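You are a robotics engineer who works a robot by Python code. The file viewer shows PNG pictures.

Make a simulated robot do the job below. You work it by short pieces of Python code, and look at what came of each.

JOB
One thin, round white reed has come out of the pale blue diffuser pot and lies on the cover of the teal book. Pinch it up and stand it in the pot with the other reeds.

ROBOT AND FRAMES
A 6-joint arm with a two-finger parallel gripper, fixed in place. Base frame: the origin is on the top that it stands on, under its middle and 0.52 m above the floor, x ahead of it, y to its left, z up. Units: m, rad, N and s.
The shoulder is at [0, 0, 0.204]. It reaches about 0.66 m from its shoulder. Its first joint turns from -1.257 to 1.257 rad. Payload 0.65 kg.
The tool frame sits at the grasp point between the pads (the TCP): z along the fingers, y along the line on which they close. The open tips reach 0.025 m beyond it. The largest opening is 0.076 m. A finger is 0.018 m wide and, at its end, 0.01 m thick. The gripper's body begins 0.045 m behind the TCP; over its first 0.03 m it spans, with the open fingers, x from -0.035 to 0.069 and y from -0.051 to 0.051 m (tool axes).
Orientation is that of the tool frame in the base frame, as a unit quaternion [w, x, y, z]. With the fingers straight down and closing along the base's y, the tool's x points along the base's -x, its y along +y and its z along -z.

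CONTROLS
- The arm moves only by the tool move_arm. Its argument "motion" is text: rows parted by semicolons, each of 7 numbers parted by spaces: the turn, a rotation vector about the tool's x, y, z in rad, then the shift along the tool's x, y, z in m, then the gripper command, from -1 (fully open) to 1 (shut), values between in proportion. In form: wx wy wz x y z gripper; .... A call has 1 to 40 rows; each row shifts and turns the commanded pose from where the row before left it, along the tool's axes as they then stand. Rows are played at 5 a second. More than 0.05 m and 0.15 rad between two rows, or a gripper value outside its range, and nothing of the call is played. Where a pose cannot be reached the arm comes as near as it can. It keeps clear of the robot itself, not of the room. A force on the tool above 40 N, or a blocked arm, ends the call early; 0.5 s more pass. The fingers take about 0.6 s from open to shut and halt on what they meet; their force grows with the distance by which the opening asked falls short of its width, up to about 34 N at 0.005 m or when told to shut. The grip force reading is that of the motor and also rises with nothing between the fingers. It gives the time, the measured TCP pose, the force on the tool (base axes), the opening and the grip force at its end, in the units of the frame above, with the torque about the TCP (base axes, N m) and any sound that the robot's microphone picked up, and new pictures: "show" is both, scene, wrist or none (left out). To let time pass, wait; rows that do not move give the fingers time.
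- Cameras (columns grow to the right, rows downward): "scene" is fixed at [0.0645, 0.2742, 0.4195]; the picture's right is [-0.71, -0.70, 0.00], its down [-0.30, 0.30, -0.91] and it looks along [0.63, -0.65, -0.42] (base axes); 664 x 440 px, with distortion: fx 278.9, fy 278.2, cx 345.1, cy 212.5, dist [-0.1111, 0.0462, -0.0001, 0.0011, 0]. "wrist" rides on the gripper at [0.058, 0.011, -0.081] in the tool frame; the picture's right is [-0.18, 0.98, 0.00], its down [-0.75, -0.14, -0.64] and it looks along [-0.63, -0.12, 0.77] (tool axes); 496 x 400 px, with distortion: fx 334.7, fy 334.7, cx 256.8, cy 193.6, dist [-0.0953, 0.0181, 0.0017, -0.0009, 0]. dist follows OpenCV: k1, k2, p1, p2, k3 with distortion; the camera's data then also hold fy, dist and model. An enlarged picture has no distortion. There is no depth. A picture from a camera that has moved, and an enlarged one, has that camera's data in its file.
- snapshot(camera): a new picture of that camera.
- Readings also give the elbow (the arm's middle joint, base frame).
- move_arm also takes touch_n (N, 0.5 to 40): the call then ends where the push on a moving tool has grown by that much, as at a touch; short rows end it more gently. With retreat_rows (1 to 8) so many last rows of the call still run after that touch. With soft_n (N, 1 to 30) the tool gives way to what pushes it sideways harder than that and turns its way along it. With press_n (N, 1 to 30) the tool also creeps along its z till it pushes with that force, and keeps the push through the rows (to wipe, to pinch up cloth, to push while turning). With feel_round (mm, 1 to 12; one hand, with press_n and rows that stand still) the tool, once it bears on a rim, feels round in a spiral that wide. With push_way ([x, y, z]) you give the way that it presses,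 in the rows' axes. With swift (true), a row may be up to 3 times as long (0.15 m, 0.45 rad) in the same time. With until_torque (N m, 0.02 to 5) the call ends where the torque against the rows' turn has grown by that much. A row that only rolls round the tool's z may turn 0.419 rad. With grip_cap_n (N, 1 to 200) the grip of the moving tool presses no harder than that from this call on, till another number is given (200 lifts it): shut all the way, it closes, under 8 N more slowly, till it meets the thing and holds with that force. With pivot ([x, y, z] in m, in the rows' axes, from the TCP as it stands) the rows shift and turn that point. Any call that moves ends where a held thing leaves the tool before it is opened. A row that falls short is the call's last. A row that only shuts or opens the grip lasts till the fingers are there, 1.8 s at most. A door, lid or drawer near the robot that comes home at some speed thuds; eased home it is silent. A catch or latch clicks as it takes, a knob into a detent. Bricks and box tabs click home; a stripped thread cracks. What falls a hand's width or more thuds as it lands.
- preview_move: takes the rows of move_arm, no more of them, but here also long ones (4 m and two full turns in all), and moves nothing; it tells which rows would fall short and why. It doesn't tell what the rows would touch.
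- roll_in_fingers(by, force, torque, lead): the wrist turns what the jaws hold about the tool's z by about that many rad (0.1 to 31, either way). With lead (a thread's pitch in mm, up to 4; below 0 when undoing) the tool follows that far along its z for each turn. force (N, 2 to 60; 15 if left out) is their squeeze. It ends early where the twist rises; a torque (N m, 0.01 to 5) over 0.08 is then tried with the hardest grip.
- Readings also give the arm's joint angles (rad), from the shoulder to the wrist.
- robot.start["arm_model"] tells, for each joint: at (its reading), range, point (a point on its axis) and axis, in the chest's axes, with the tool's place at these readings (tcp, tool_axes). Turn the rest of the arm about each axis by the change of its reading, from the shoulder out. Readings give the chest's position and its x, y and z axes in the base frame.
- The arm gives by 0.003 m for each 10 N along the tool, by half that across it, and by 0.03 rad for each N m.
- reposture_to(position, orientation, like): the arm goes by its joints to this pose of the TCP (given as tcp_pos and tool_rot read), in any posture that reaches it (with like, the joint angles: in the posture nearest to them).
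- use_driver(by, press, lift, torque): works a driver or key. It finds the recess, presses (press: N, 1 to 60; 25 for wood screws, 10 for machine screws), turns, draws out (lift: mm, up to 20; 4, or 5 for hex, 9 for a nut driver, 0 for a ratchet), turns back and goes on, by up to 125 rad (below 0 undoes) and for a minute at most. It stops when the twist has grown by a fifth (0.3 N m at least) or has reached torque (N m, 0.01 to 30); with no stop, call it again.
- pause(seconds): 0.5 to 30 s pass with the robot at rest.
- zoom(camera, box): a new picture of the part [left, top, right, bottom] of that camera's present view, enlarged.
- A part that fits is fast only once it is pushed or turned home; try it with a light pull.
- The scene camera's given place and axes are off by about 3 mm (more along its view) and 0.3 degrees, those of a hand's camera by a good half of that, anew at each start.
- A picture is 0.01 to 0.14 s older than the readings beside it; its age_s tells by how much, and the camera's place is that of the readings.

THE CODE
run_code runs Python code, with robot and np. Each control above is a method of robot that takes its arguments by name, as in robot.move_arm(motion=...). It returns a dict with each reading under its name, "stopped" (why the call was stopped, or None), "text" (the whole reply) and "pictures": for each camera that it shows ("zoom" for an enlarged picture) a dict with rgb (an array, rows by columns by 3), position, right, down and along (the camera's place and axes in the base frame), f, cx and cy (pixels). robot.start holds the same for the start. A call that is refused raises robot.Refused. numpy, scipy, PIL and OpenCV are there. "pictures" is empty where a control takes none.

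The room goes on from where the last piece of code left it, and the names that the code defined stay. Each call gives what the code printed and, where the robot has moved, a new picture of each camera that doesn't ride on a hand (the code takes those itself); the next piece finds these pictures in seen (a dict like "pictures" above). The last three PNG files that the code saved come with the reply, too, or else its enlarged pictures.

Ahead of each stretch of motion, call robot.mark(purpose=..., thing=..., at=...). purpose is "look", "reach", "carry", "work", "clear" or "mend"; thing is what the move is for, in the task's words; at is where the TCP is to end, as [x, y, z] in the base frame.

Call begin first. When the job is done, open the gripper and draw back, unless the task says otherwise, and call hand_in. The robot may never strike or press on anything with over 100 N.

Request:
begin()

```text
The code runs in /workdir/runs/start0.
t: 0.0
tcp_pos: [0.2932, 0.1303, 0.3447]
tool_rot: [-0.001, 0.001, 1.0, 0.0]
contact_force: [-0.6, 0.0, 0.1]
torque: [-0.02, -0.01, -0.01]
width: 0.0762
gripper_force: 0.1
joint angles: [-0.412, 0.293, 0.0, 0.958, 0.0, 1.571, 0.412]
elbow: [0.0516, 0.0249, 0.3953]
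chest position: [0.0006, -0.0004, 0.2029]
chest axes: [[1.0, 0.0, 0.0], [0.0, 1.0, 0.0], [0.0, 0.0, 1.0]]
at 0 s; pictures: scene
```

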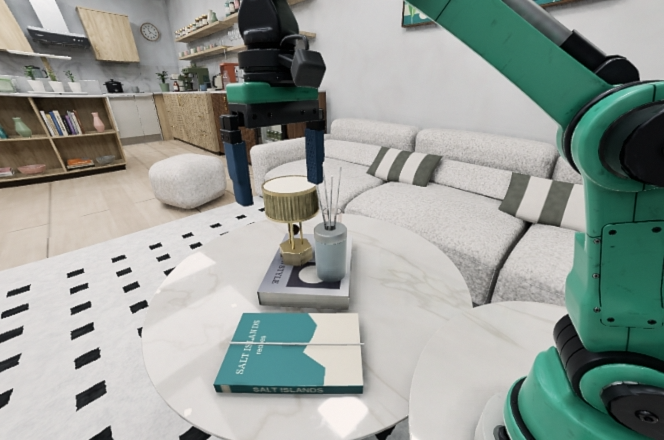

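```python
from PIL import Image
import json
print({k:(v if k not in('pictures',) else None) for k,v in robot.start.items()})
for k,p in robot.start['pictures'].items(): print(k,{a:b for a,b in p.items() if a!='rgb'})
w=robot.snapshot(camera='wrist'); print(w['text'])
p=w['pictures']['wrist']; print({a:b for a,b in p.items() if a!='rgb'})
W0=p
Image.fromarray(p['rgb']).resize((992,800),Image.LANCZOS).save('w0.png')
z1=robot.zoom(camera='scene',box=[200,290,380,410])['pictures']['zoom']; Image.fromarray(z1['rgb']).save('z1.png')
z2=robot.zoom(camera='scene',box=[250,155,400,305])['pictures']['zoom']; Image.fromarray(z2['rgb']).save('z2.png')
print({a:b for a,b in z1.items() if a!='rgb'},z1['rgb'].shape)
print({a:b for a,b in z2.items() if a!='rgb'},z2['rgb'].shape)
```

```text
{'stopped': None, 'text': 't: 0.0\ntcp_pos: [0.2932, 0.1303, 0.3447]\ntool_rot: [-0.001, 0.001, 1.0, 0.0]\ncontact_force: [-0.6, 0.0, 0.1]\ntorque: [-0.02, -0.01, -0.01]\nwidth: 0.0762\ngripper_force: 0.1\njoint angles: [-0.412, 0.293, 0.0, 0.958, 0.0, 1.571, 0.412]\nelbow: [0.0516, 0.0249, 0.3953]\nchest position: [0.0006, -0.0004, 0.2029]\nchest axes: [[1.0, 0.0, 0.0], [0.0, 1.0, 0.0], [0.0, 0.0, 1.0]]', 't': 0.0, 'tcp_pos': [0.2932, 0.1303, 0.3447], 'tool_rot': [-0.001, 0.001, 1.0, 0.0], 'contact_force': [-0.6, 0.0, 0.1], 'torque': [-0.02, -0.01, -0.01], 'width': 0.0762, 'gripper_force': 0.1, 'joint angles': [-0.412, 0.293, 0.0, 0.958, 0.0, 1.571, 0.412], 'elbow': [0.0516, 0.0249, 0.3953], 'chest position': [0.0006, -0.0004, 0.2029], 'chest axes': [[1.0, 0.0, 0.0], [0.0, 1.0, 0.0], [0.0, 0.0, 1.0]], 'pictures': None, 'arm_model': {'at': [-0.41207, 0.29322, 0.0, 0.95853, -0.00017, 1.5708, 0.41207], 'range': [[-1.20428, 1.20428], [-0.90757, 1.46608], [0.0, 0.0], [0.48869, 2.9147], [-2.86234, 2.86234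], [-2.00713, 2.00713], [-3.00197, 3.00197]], 'point': [[0.0, 0.0, -0.104], [0.0, 0.0, 0.0], [0.0159, 0.0069, 0.0575], [0.053, 0.0232, 0.1915], [0.2029, 0.0887, 0.3064], [0.2946, 0.1288, 0.3064], [0.2946, 0.1288, 0.2474]], 'axis': [[0.0, 0.0, -1.0], [0.0, 0.0, 0.0], [0.0, 0.0, 0.0], [0.0, 0.0, 0.0], [0.9163, 0.4005, 0.0], [-0.4005, 0.9163, -0.0001], [0.0001, -0.0001, -1.0]], 'slides': [False, False, False, False, False, False, False], 'tcp': [0.2946, 0.1288, 0.1404], 'tool_axes': [[-1.0, 0.0, -0.0001], [0.0001, 1.0, -0.0001], [0.0001, -0.0001, -1.0]]}}
scene {'position': array([0.0645, 0.2742, 0.4195]), 'right': array([-0.7135, -0.7006,  0.    ]), 'down': array([-0.2969,  0.3023, -0.9058]), 'along': array([ 0.6346, -0.6463, -0.4237]), 'f': 278.9, 'cx': 345.1, 'cy': 212.5, 'fy': 278.2, 'dist': array([-1.111e-01,  4.620e-02, -1.000e-04,  1.100e-03,  0.000e+00]), 'model': 'radial', 'age_s': 0.044}
wrist {'position': array([0.2367, 0.1393, 0.4236]), 'right': array([0.1847, 0.9828, 0.0014]), 'down': array([ 0.7522, -0.1423,  0.6434]), 'along': array([ 0.6326, -0.1178, -0.7655]), 'f': 334.7, 'cx': 256.8, 'cy': 193.6, 'fy': 334.7, 'dist': array([-0.0953,  0.0181,  0.0017, -0.0009,  0.    ]), 'model': 'radial', 'age_s': 0.036}
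taken
{'position': array([0.2367, 0.1393, 0.4236]), 'right': array([0.1847, 0.9828, 0.0014]), 'down': array([ 0.7522, -0.1423,  0.6434]), 'along': array([ 0.6326, -0.1178, -0.7655]), 'f': 334.7, 'cx': 256.8, 'cy': 193.6, 'fy': 334.7, 'dist': array([-0.0953,  0.0181,  0.0017, -0.0009,  0.    ]), 'model': 'radial', 'age_s': 0.036}
{'position': array([0.0645, 0.2742, 0.4195]), 'right': array([-0.7135, -0.7006,  0.    ]), 'down': array([-0.2969,  0.3023, -0.9058]), 'along': array([ 0.6346, -0.6463, -0.4237]), 'f': 923.8, 'cx': 528.5, 'cy': -260.1, 'age_s': 0.044} (441, 664, 3)
{'position': array([0.0645, 0.2742, 0.4195]), 'right': array([-0.7135, -0.7006,  0.    ]), 'down': array([-0.2969,  0.3023, -0.9058]), 'along': array([ 0.6346, -0.6463, -0.4237]), 'f': 799.0, 'cx': 391.8, 'cy': 168.1, 'age_s': 0.044} (441, 664, 3)
at 0 s; pictures: w0.png, z1.png, z2.png
```

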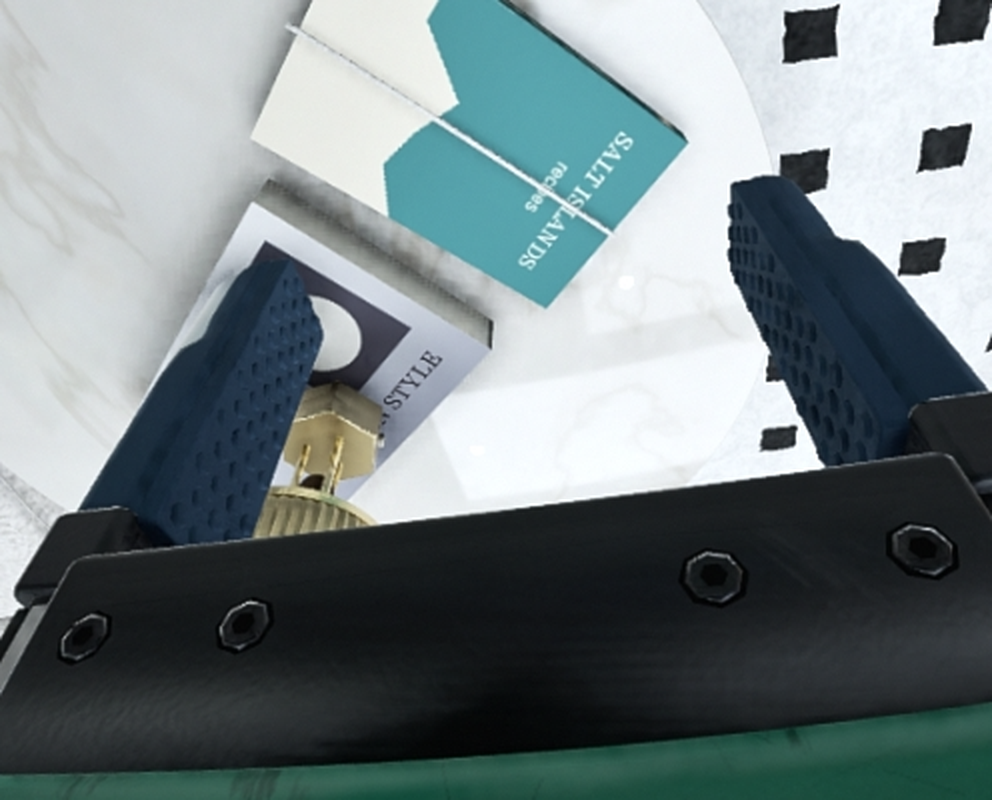

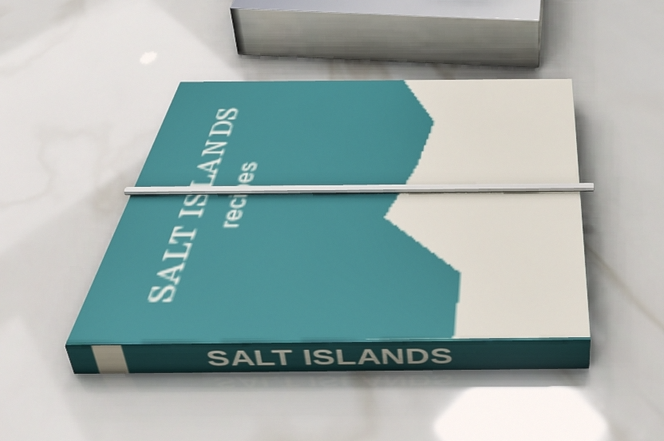

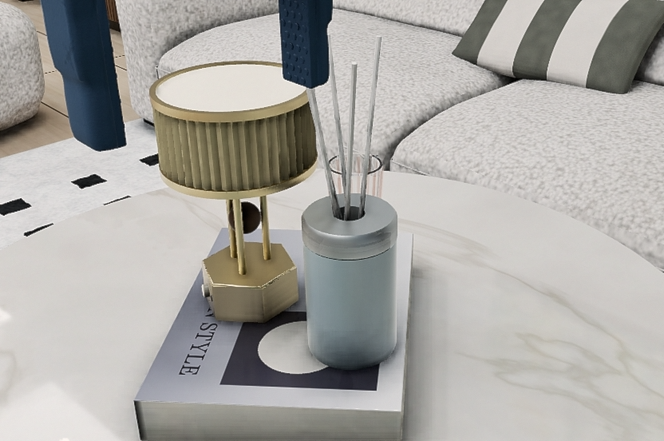

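```python
import cv2
from scipy.spatial.transform import Rotation as Rot
def ray(p,u,v):
    if 'dist' in p and p.get('dist') is not None:
        K=np.array([[p['f'],0,p['cx']],[0,p.get('fy',p['f']),p['cy']],[0,0,1]])
        x,y=cv2.undistortPointsIter(np.array([[[u,v]]],float),K,np.array(p['dist']),None,None,(3,100,1e-9))[0,0]
    else:
        x,y=(u-p['cx'])/p['f'],(v-p['cy'])/p['f']
    d=x*np.array(p['right'])+y*np.array(p['down'])+np.array(p['along'])
    return np.array(p['position']),d/np.linalg.norm(d)
def proj(p,X):
    X=np.atleast_2d(X)-p['position']
    c=np.stack([X@p['right'],X@p['down'],X@p['along']],1)
    if 'dist' in p and p.get('dist') is not None:
        K=np.array([[p['f'],0,p['cx']],[0,p.get('fy',p['f']),p['cy']],[0,0,1]])
        return cv2.projectPoints(c,np.zeros(3),np.zeros(3),K,np.array(p['dist']))[0][:,0]
    return np.stack([p['cx']+p['f']*c[:,0]/c[:,2],p['cy']+p['f']*c[:,1]/c[:,2]],1)
def tri(rays):
    A=np.zeros((3,3));b=np.zeros(3)
    for o,d in rays:
        M=np.eye(3)-np.outer(d,d);A+=M;b+=M@o
    X=np.linalg.solve(A,b)
    return X,[np.linalg.norm(np.cross(X-o,d)) for o,d in rays]
def onz(r,z):
    o,d=r;return o+d*(z-o[2])/d[2]
def zoom(cam,box,name=None):
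    z=robot.zoom(camera=cam,box=box)['pictures']['zoom']
    if name: Image.fromarray(z['rgb']).save(name)
    return z
np.set_printoptions(precision=4,suppress=True)
for n,a,b in [('reedL',(125,190.5),(613,235)),('reedR',(594,186.5),(288,26)),('cornerFL',(180,82),(547,308)),('cornerFR',(571,79),(251,137)),('cornerNL',(66,345),(688,142)),('book2 NL',None,None)]:
    if a: print(n,tri([ray(z1,*a),ray(W0,b[0]/2-.25,b[1]/2-.25)]))
print(tri([ray(z2,135,401),ray(W0,491/2,348/2)]),tri([ray(z2,402,412),ray(W0,253/2,201/2)]))
z3=zoom('scene',[295,160,370,250],'z3.png')
wz1=zoom('wrist',[110,0,360,170],'wz1.png')
wz2=zoom('wrist',[40,80,260,280],'wz2.png')
```

```text
reedL (array([ 0.4822,  0.1718, -0.0336]), [np.float64(0.0021994765983241915), np.float64(0.0021994765983242145)])
reedR (array([ 0.2952, -0.0149, -0.0325]), [np.float64(0.0006943173755429369), np.float64(0.0006943173755429304)])
cornerFL (array([ 0.538 ,  0.1118, -0.0345]), [np.float64(0.0013791288950048956), np.float64(0.0013791288950047809)])
cornerFR (array([ 0.3575, -0.0657, -0.0313]), [np.float64(0.0016199658131297824), np.float64(0.0016199658131298117)])
cornerNL (array([ 0.4193,  0.2298, -0.0344]), [np.float64(0.0012593016281814), np.float64(0.001259301628181353)])
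(array([ 0.5574,  0.0618, -0.0176]), [np.float64(0.0012068526982807826), np.float64(0.0012068526982807206)]) (array([ 0.397 , -0.0769, -0.0163]), [np.float64(0.000856731375469568), np.float64(0.0008567313754696721)])
at 0 s; pictures: z3.png, wz1.png, wz2.png
```

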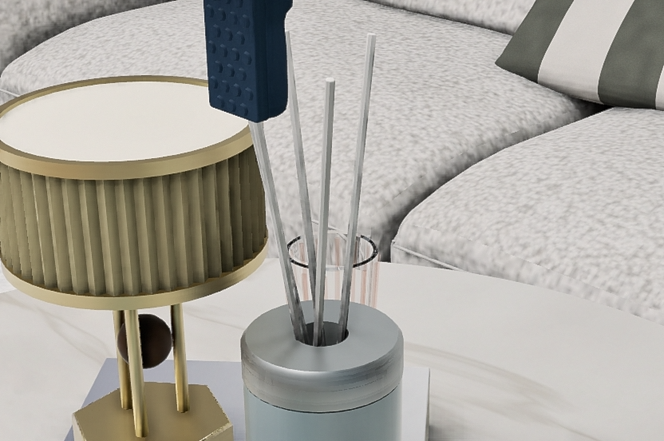

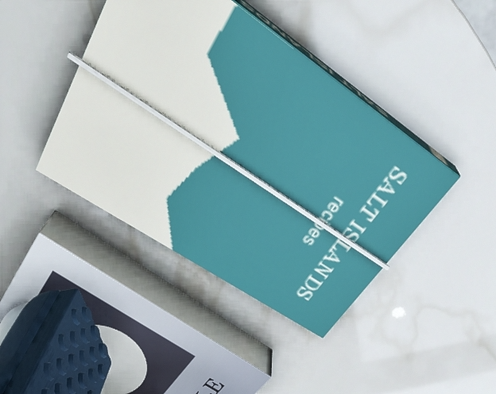

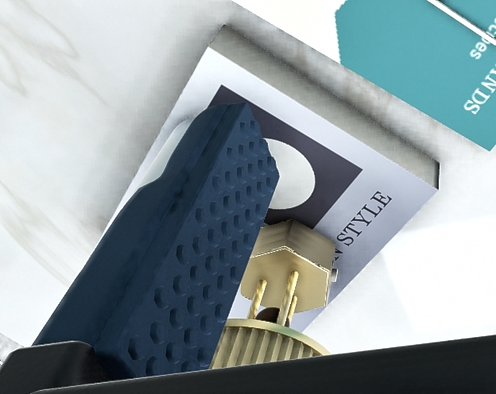

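```python
z4=zoom('scene',[300,215,360,290],'z4.png')
z5=zoom('scene',[315,215,345,240],'z5.png')
print(z4['f'],z5['f'])
print('front bottom',onz(ray(z2,352,369),-0.017))
for n,uv in [('lampbase',(240,322)),('lampbase2',(262,322)),('lampbase3',(298,299))]: print(n,onz(ray(z2,*uv),-0.017))
for z in np.arange(0.09,0.16,0.01): print(z,onz(ray(z3,322,333),z), onz(ray(z3,241,340),z),onz(ray(z3,403,340),z))
z6=zoom('scene',[220,325,300,365],'z6.png')
```

```text
1614.7 3992.5
front bottom [ 0.4635 -0.0845 -0.017 ]
lampbase [ 0.5848 -0.0578 -0.017 ]
lampbase2 [ 0.5704 -0.0719 -0.017 ]
lampbase3 [ 0.5755 -0.1184 -0.017 ]
0.09 [ 0.5199 -0.1369  0.09  ] [ 0.5437 -0.103   0.09  ] [ 0.4849 -0.1607  0.09  ]
0.09999999999999999 [ 0.506  -0.1244  0.1   ] [ 0.5292 -0.0915  0.1   ] [ 0.4722 -0.1475  0.1   ]
0.10999999999999999 [ 0.4922 -0.112   0.11  ] [ 0.5147 -0.0801  0.11  ] [ 0.4594 -0.1343  0.11  ]
0.11999999999999998 [ 0.4784 -0.0995  0.12  ] [ 0.5001 -0.0686  0.12  ] [ 0.4467 -0.1211  0.12  ]
0.12999999999999998 [ 0.4646 -0.087   0.13  ] [ 0.4856 -0.0572  0.13  ] [ 0.4339 -0.1079  0.13  ]
0.13999999999999996 [ 0.4508 -0.0745  0.14  ] [ 0.471  -0.0457  0.14  ] [ 0.4211 -0.0947  0.14  ]
0.14999999999999997 [ 0.4369 -0.0621  0.15  ] [ 0.4565 -0.0343  0.15  ] [ 0.4084 -0.0815  0.15  ]
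0.15999999999999998 [ 0.4231 -0.0496  0.16  ] [ 0.4419 -0.0228  0.16  ] [ 0.3956 -0.0683  0.16  ]
at 0 s; pictures: z4.png, z5.png, z6.png
```

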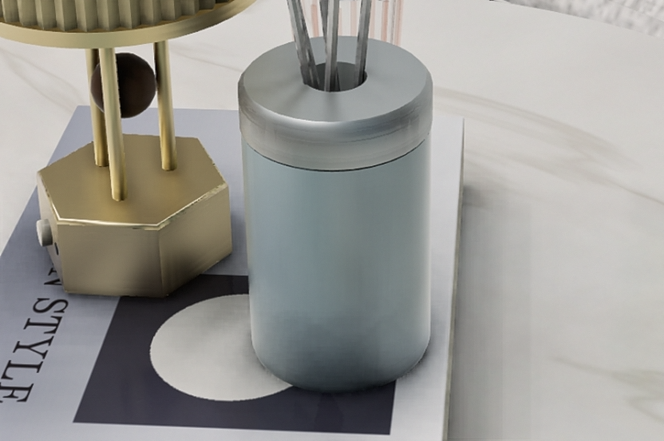

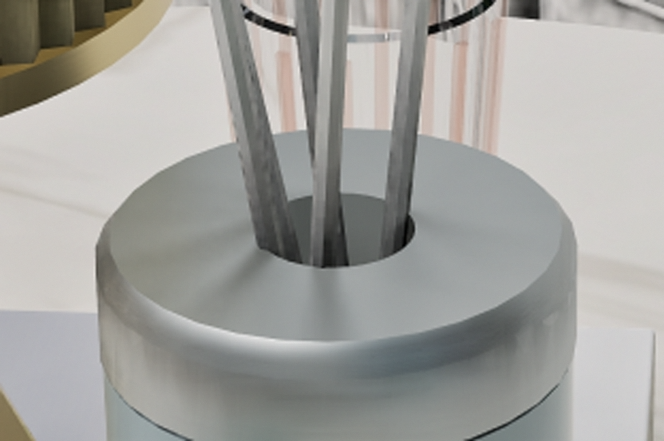

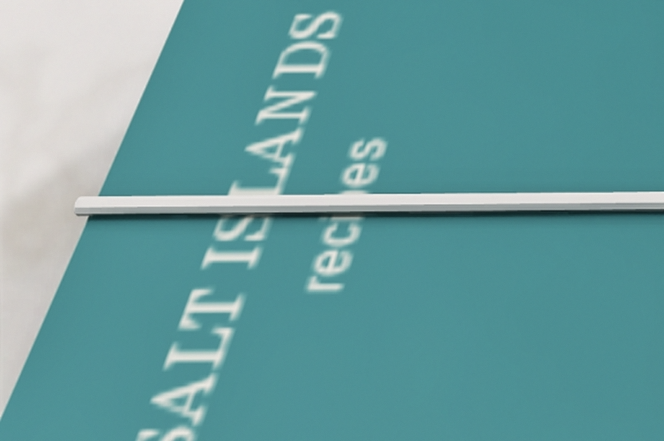

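```python
for n,uv in [('r2',(287,32)),('r3',(330,79)),('r4',(371,35))]:
    print(n,[onz(ray(z3,*uv),z) for z in (0.24,0.25)])
print(onz(ray(z5,338,230),0.112))
a=zoom('scene',[215,150,275,210],'f1.png')
b=zoom('scene',[295,140,340,190],'f2.png')
c=zoom('wrist',[340,70,480,240],'f3.png')
```

```text
r2 [array([ 0.5516, -0.1477,  0.24  ]), array([ 0.5245, -0.1242,  0.25  ])]
r3 [array([ 0.4817, -0.111 ,  0.24  ]), array([ 0.4585, -0.0895,  0.25  ])]
r4 [array([ 0.5186, -0.1726,  0.24  ]), array([ 0.4933, -0.1477,  0.25  ])]
[ 0.4889 -0.1093  0.112 ]
at 0 s; pictures: f1.png, f2.png, f3.png
```

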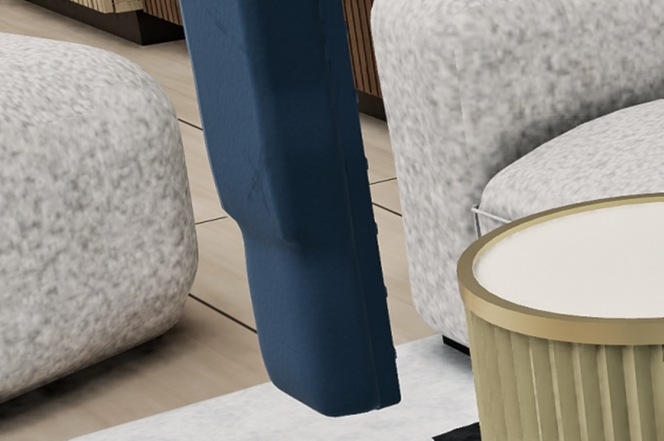

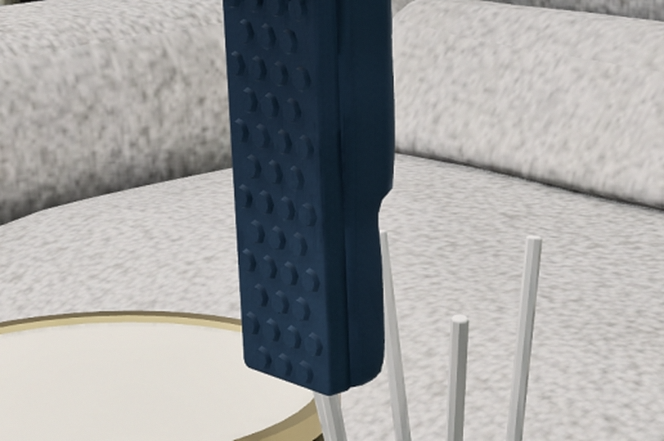

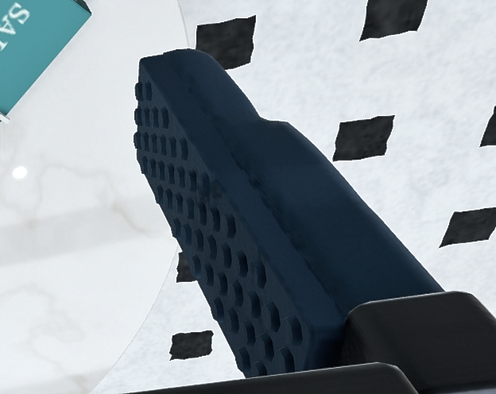

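```python
from scipy.spatial.transform import Slerp
def Rq(q): return Rot.from_quat([q[1],q[2],q[3],q[0]])
RD=Rot.from_matrix(np.array([[-1,0,0],[0,1,0],[0,0,-1.]]).T)
def Rz(d): return Rot.from_euler('z',d,degrees=True)
def fk(q):
    q1,q2,_,q4,q5,q6,q7=q
    B=Rot.from_euler('z',-q1)
    w=np.array([0.2*np.sin(q2)+0.2*np.sin(q4)+0.1,0,0.204+0.2*np.cos(q2)+0.2*np.cos(q4)])
    R=B*Rot.from_euler('x',q5)*Rot.from_euler('y',q6-np.pi/2)*Rot.from_euler('z',-q7)*RD
    return B.apply(w)+R.apply([0,0,0.166]),R
print(fk(robot.start['arm_model']['at'])[0],fk(robot.start['arm_model']['at'])[1].as_matrix())
def gcmd(w): return 1-2*w/0.076
def mkrows(p0,R0,poses):
    out=[]
    for p,R,g in poses:
        w=(R0.inv()*R).as_rotvec(); d=R0.inv().apply(p-p0)
        out.append(' '.join('%.5f'%v for v in [*w,*d,g])); p0,R0=p,R
    return '; '.join(out)
LOG=[]
def state(r):
    p,R=fk(r['joint angles']); Rm=Rq(r['tool_rot'])
    print('fk',p,'read',r['tcp_pos'],'rot diff',(Rm*R.inv()).as_rotvec())
    LOG.append(r)
cp,cR=np.array(robot.start['tcp_pos']),Rq(robot.start['tool_rot'])
def bez(P,t):
    P=[np.array(x,float) for x in P]
    while len(P)>1: P=[a*(1-t)+b*t for a,b in zip(P[:-1],P[1:])]
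    return P[0]
def ease(n): t=np.arange(1,n+1)/n; return 0.5*t+0.5*(3*t**2-2*t**3)
ts=ease(6)
poses=[(bez([cp,[0.345,0.132,0.335],[0.375,0.133,0.30]],t),RD,gcmd(0.076-(0.076-0.024)*min(1,(i+1)/4))) for i,t in enumerate(ts)]
m=mkrows(cp,cR,poses)
# preview the whole job
RI=Rz(28)*Rot.from_euler('y',-90,degrees=True)*RD
print(RI.as_matrix())
print(robot.preview_move(motion=mkrows(cp,cR,poses+[(np.array([0.45,0.139,0.04]),Rz(45)*RD,0.37),(np.array([0.45,0.139,-0.012]),Rz(45)*RD,0.37),(np.array([0.45,0.139,0.04]),Rz(45)*RD,0.37),(np.array([0.42,-0.14,0.36]),RI,0.37),(np.array([0.467,-0.122,0.36]),RI,0.37),(np.array([0.467,-0.122,0.2]),RI,0.37)]))['text'])
robot.mark(purpose='reach',thing='the white reed on the teal book',at=[0.45,0.139,-0.01])
r=robot.move_arm(motion=m,show='both'); print(r['text']); state(r)
cp,cR=poses[-1][0],poses[-1][1]
W1=r['pictures']['wrist']; r1=r
Image.fromarray(W1['rgb']).resize((992,800),Image.LANCZOS).save('w1.png')
```

```text
[0.2946 0.1287 0.3444] [[-1.      0.      0.0001]
 [-0.      1.     -0.0002]
 [-0.0001 -0.0002 -1.    ]]
[[-0.     -0.4695  0.8829]
 [-0.      0.8829  0.4695]
 [-1.      0.     -0.    ]]
every row is in reach
t: 1.6
tcp_pos: [0.3758, 0.1302, 0.2984]
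tool_rot: [-0.001, 0.001, 1.0, 0.0]
contact_force: [0.3, -0.3, -0.4]
torque: [-0.02, 0.02, 0.0]
width: 0.0243
gripper_force: 0.1
joint angles: [-0.333, 0.726, 0.0, 0.983, 0.0, 1.573, 0.333]
elbow: [0.1232, 0.0443, 0.3551]
joints allow a turn about the tool's z of: [2.618, -3.316]
chest position: [0.0006, -0.0004, 0.2029]
chest axes: [[1.0, 0.0, 0.0], [0.0, 1.0, 0.0], [0.0, 0.0, 1.0]]
fk [0.3769 0.1304 0.2985] read [0.3758, 0.1302, 0.2984] rot diff [ 0.0007 -0.0001 -0.002 ]
at 2 s; pictures: scene, w1.png
```

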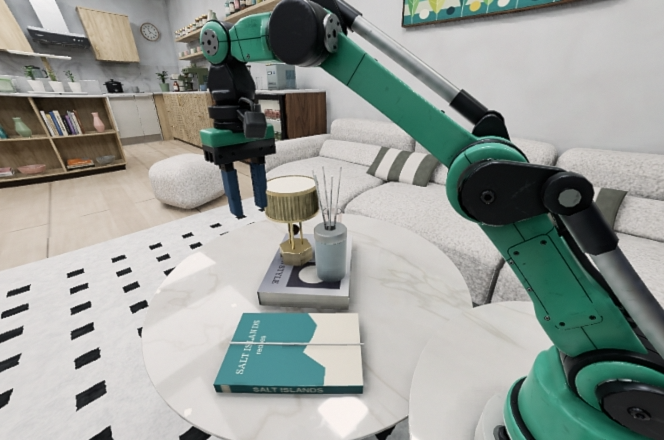

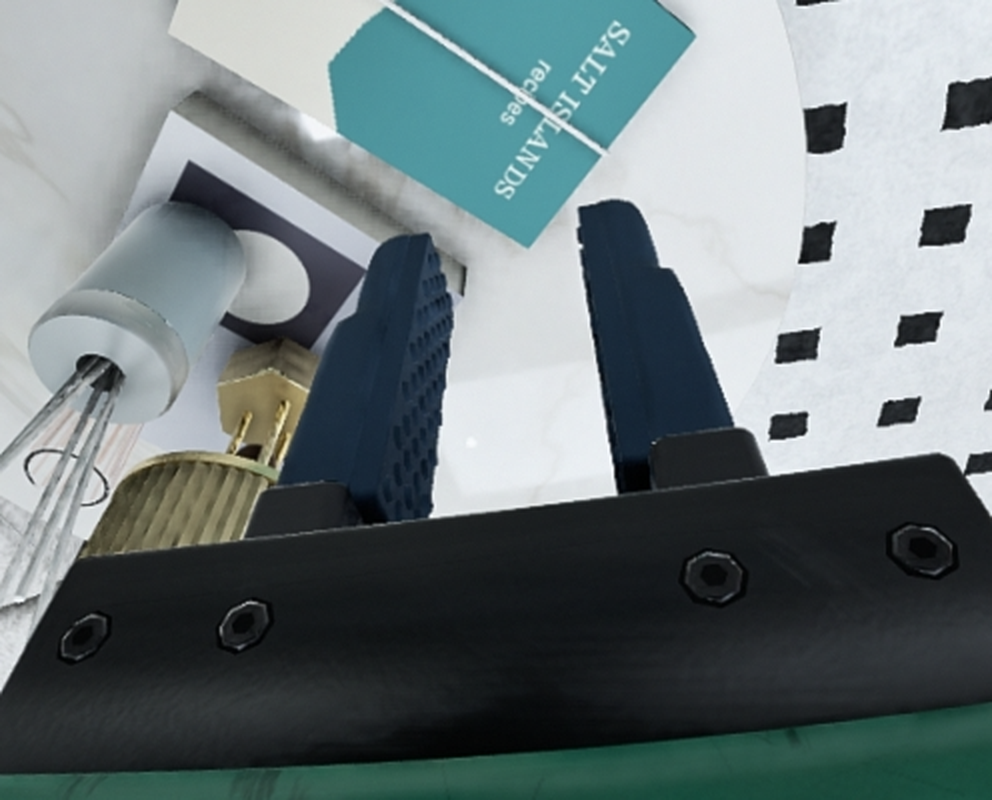

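```python
def up(z,name,s=2): Image.fromarray(z['rgb']).resize((z['rgb'].shape[1]*s,z['rgb'].shape[0]*s),Image.BICUBIC).save(name)
w1a=zoom('wrist',[5,140,105,220]); up(w1a,'a.png')
w1b=zoom('wrist',[0,165,160,315]); up(w1b,'b.png')
s1a=zoom('scene',[295,160,370,250]); up(s1a,'c.png')
w1c=zoom('wrist',[70,0,240,170]); w1d=zoom('wrist',[190,0,360,140])
s1f=zoom('scene',[215,180,280,225])
print({a:b for a,b in w1a.items() if a!='rgb'})
```

```text
{'position': array([0.3197, 0.1417, 0.3789]), 'right': array([ 0.1844,  0.9828, -0.0017]), 'down': array([ 0.7542, -0.1404,  0.6414]), 'along': array([ 0.6302, -0.1196, -0.7672]), 'f': 1490.9, 'cx': 1184.7, 'cy': 263.1, 'age_s': 0.032}
at 2 s; pictures: a.png, b.png, c.png
```

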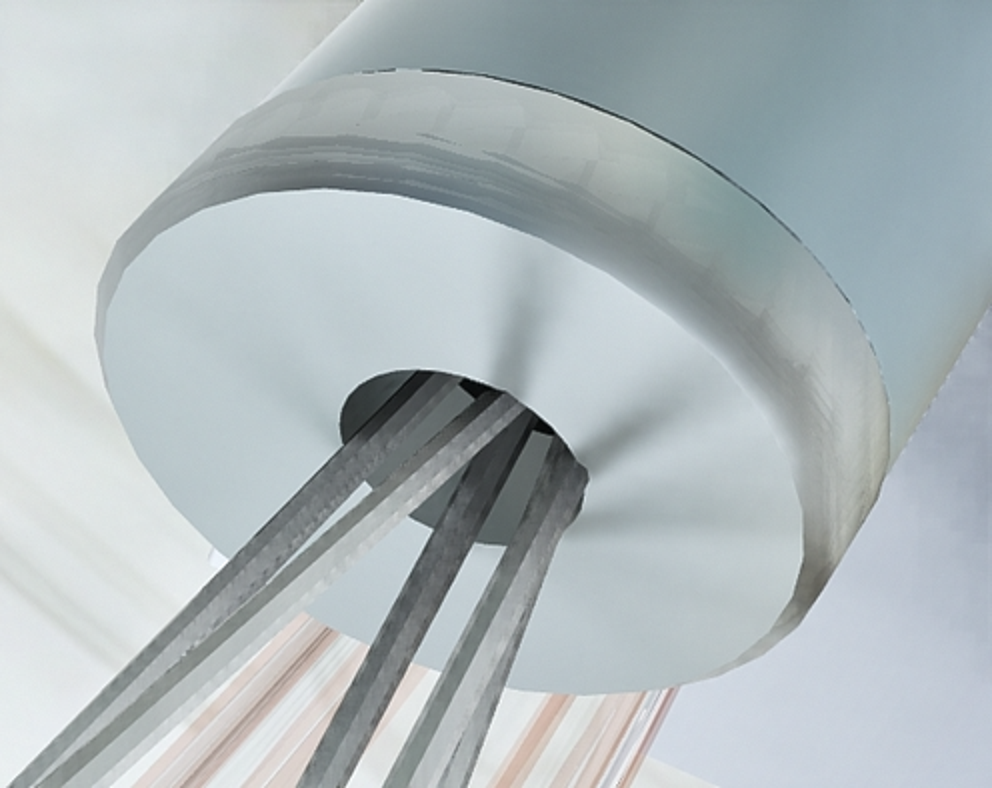

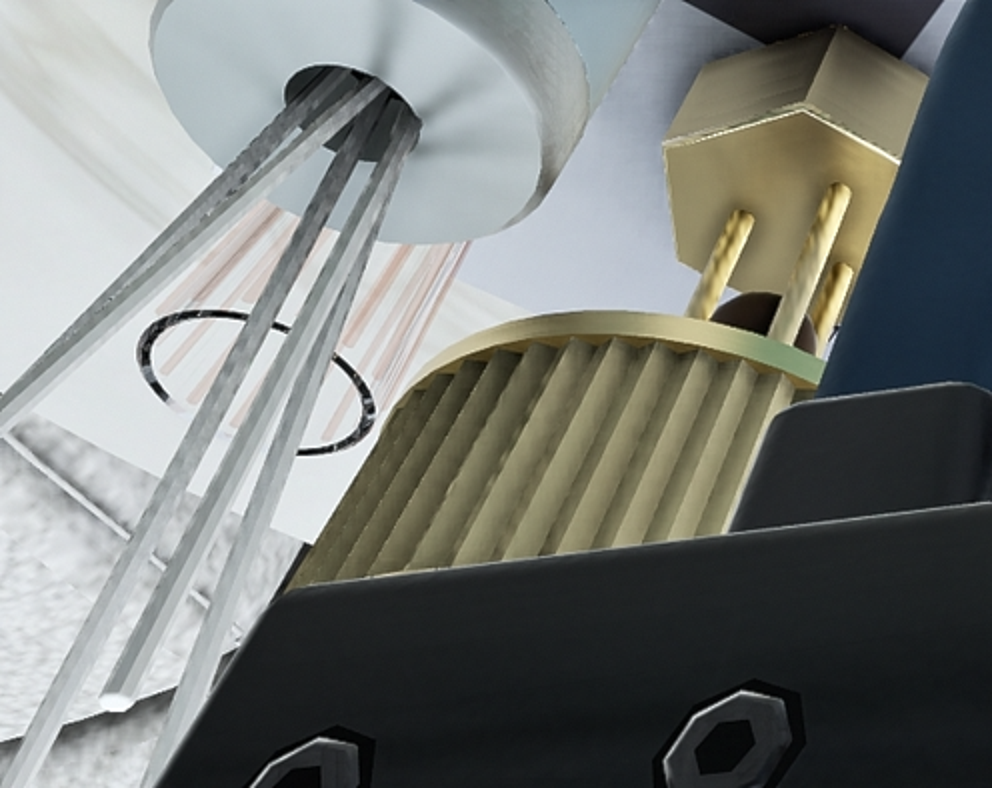

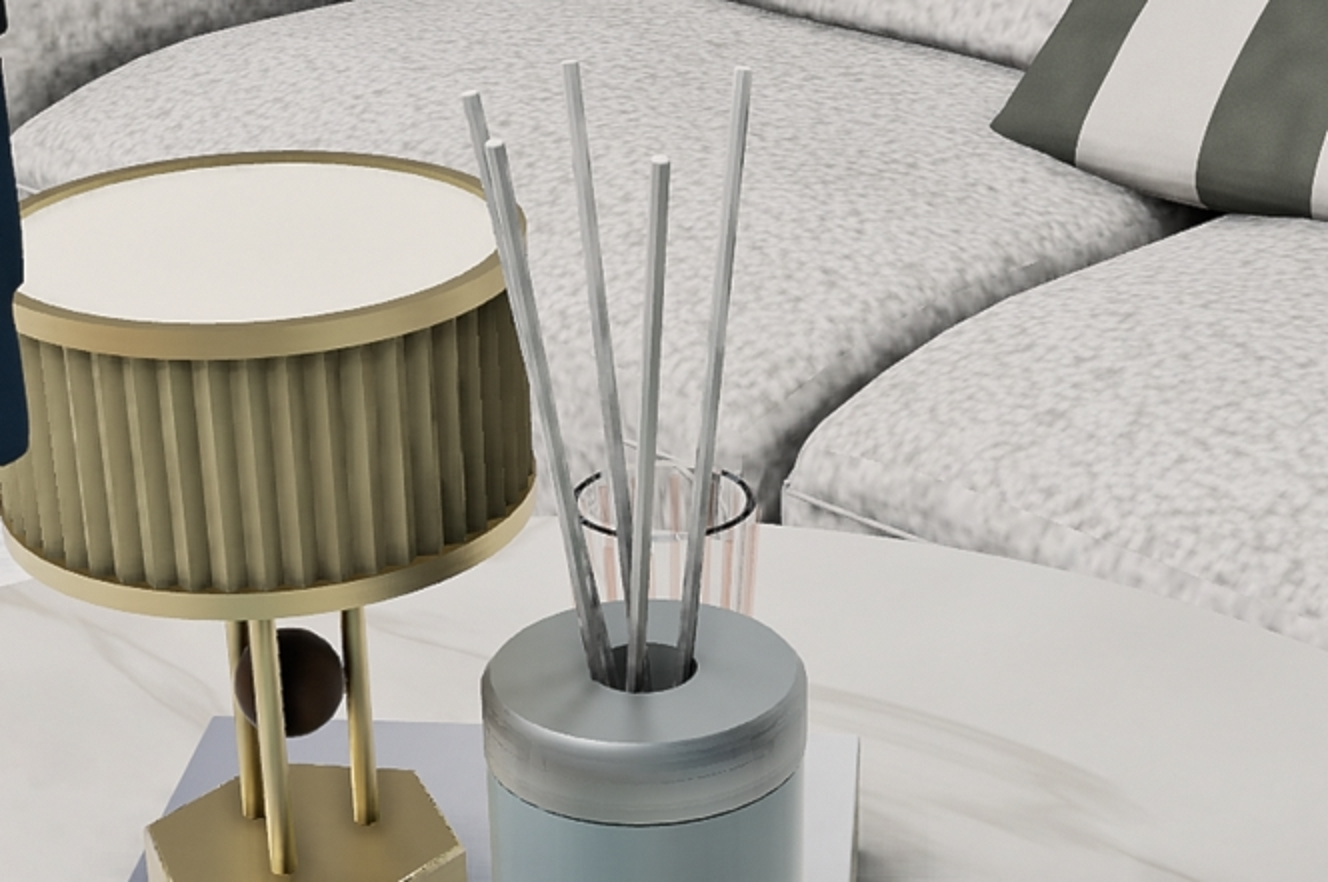

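```python
up(w1c,'a.png'); up(w1d,'b.png')
s1b=zoom('scene',[205,245,385,400]); up(s1b,'c.png')
```

```text
at 2 s; pictures: a.png, b.png, c.png
```

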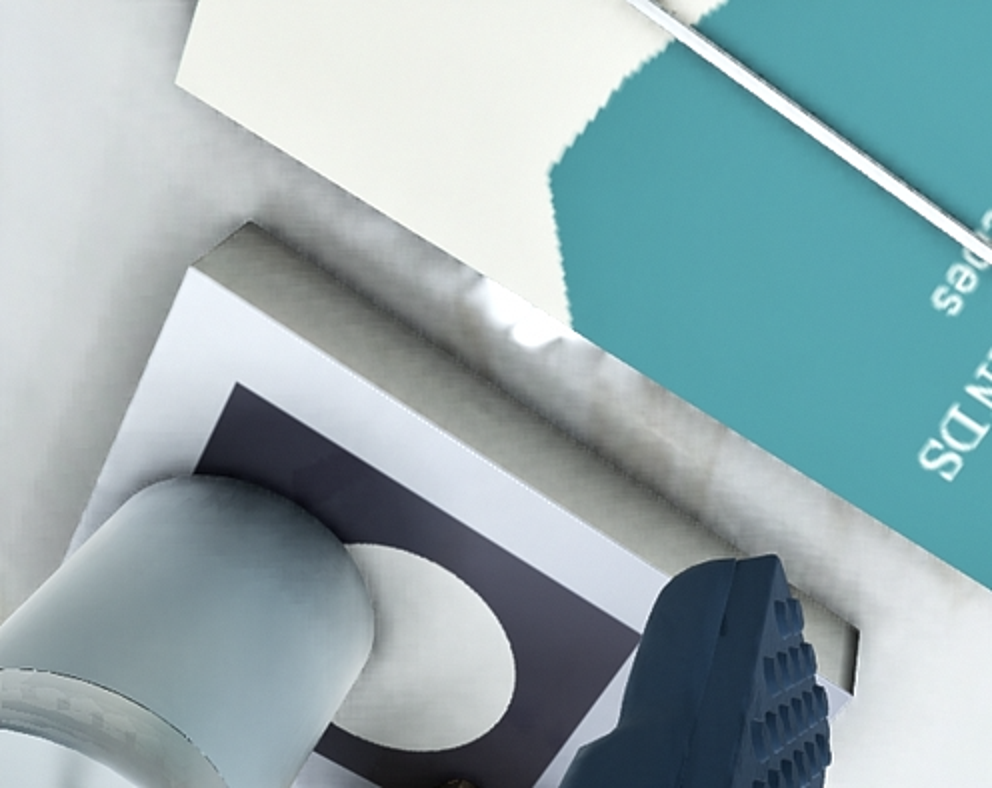

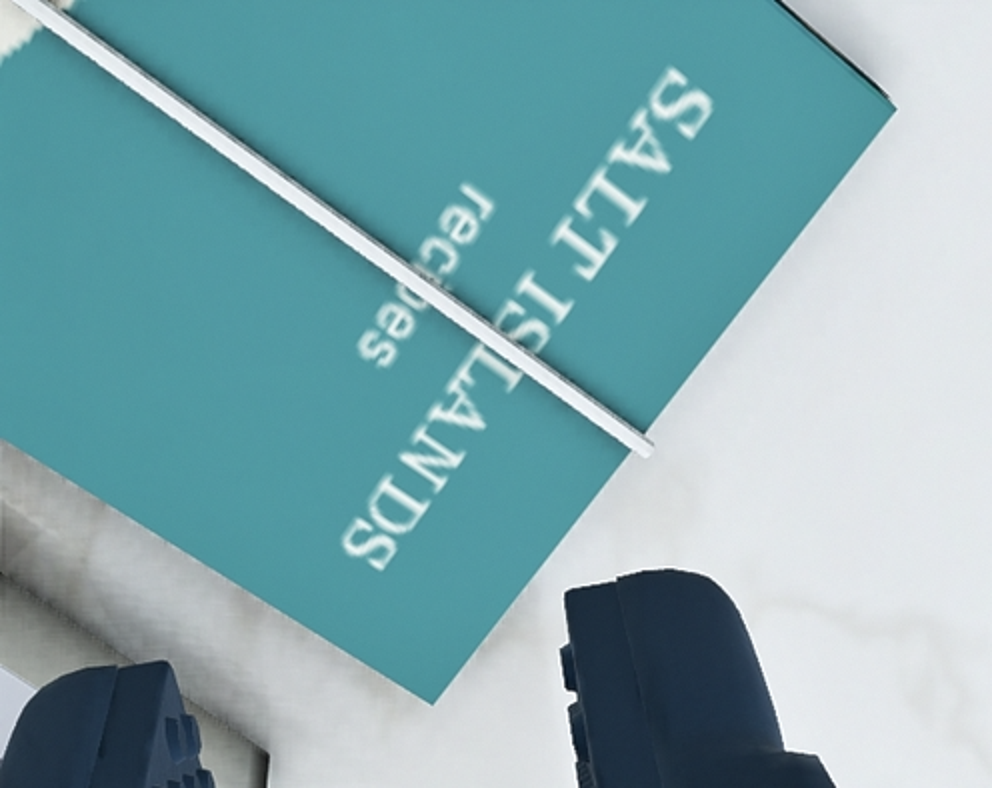

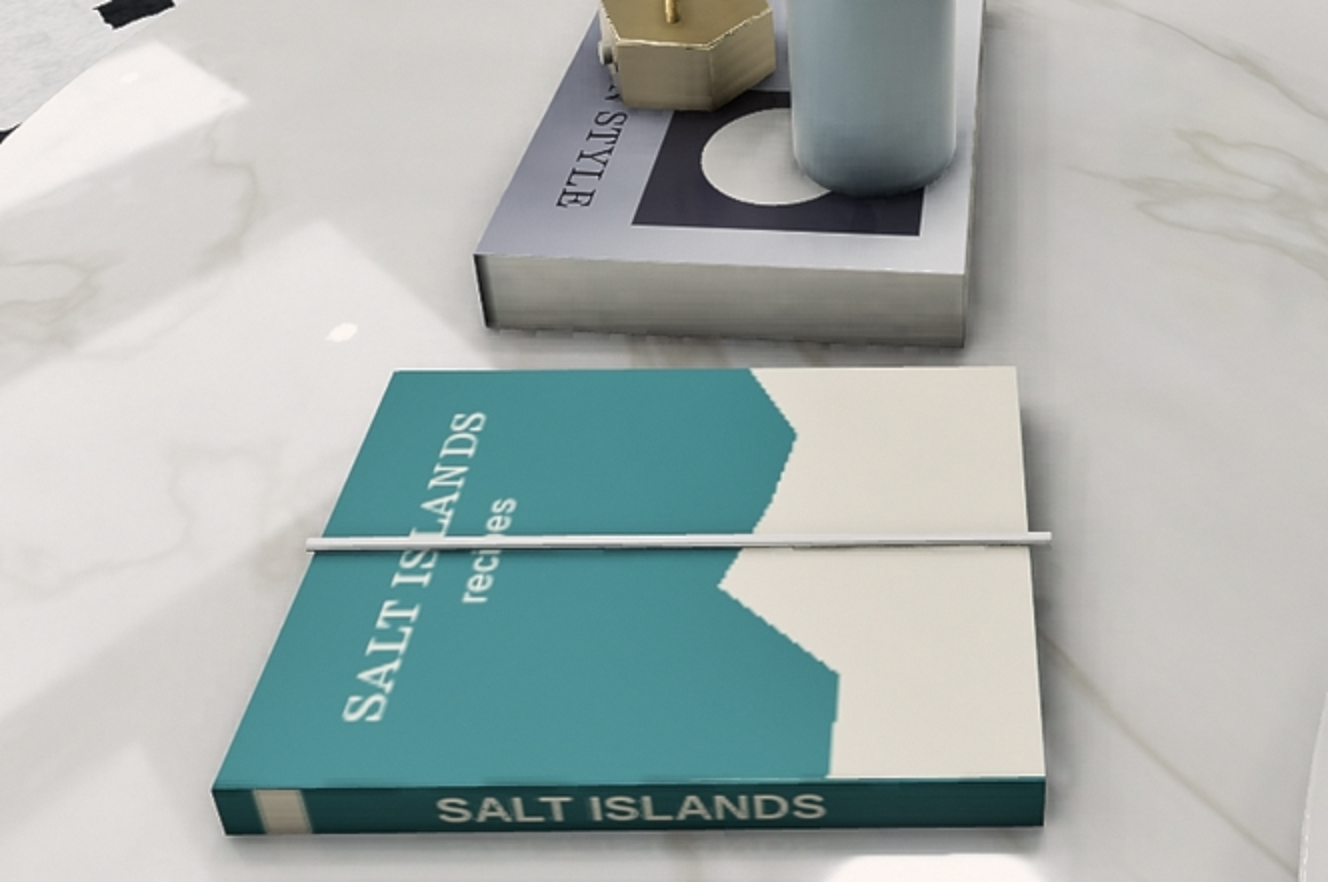

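```python
up(wz1,'d.png'); up(wz2,'e.png'); up(s1f,'f.png')
```

```text
at 2 s; pictures: d.png, e.png, f.png
```

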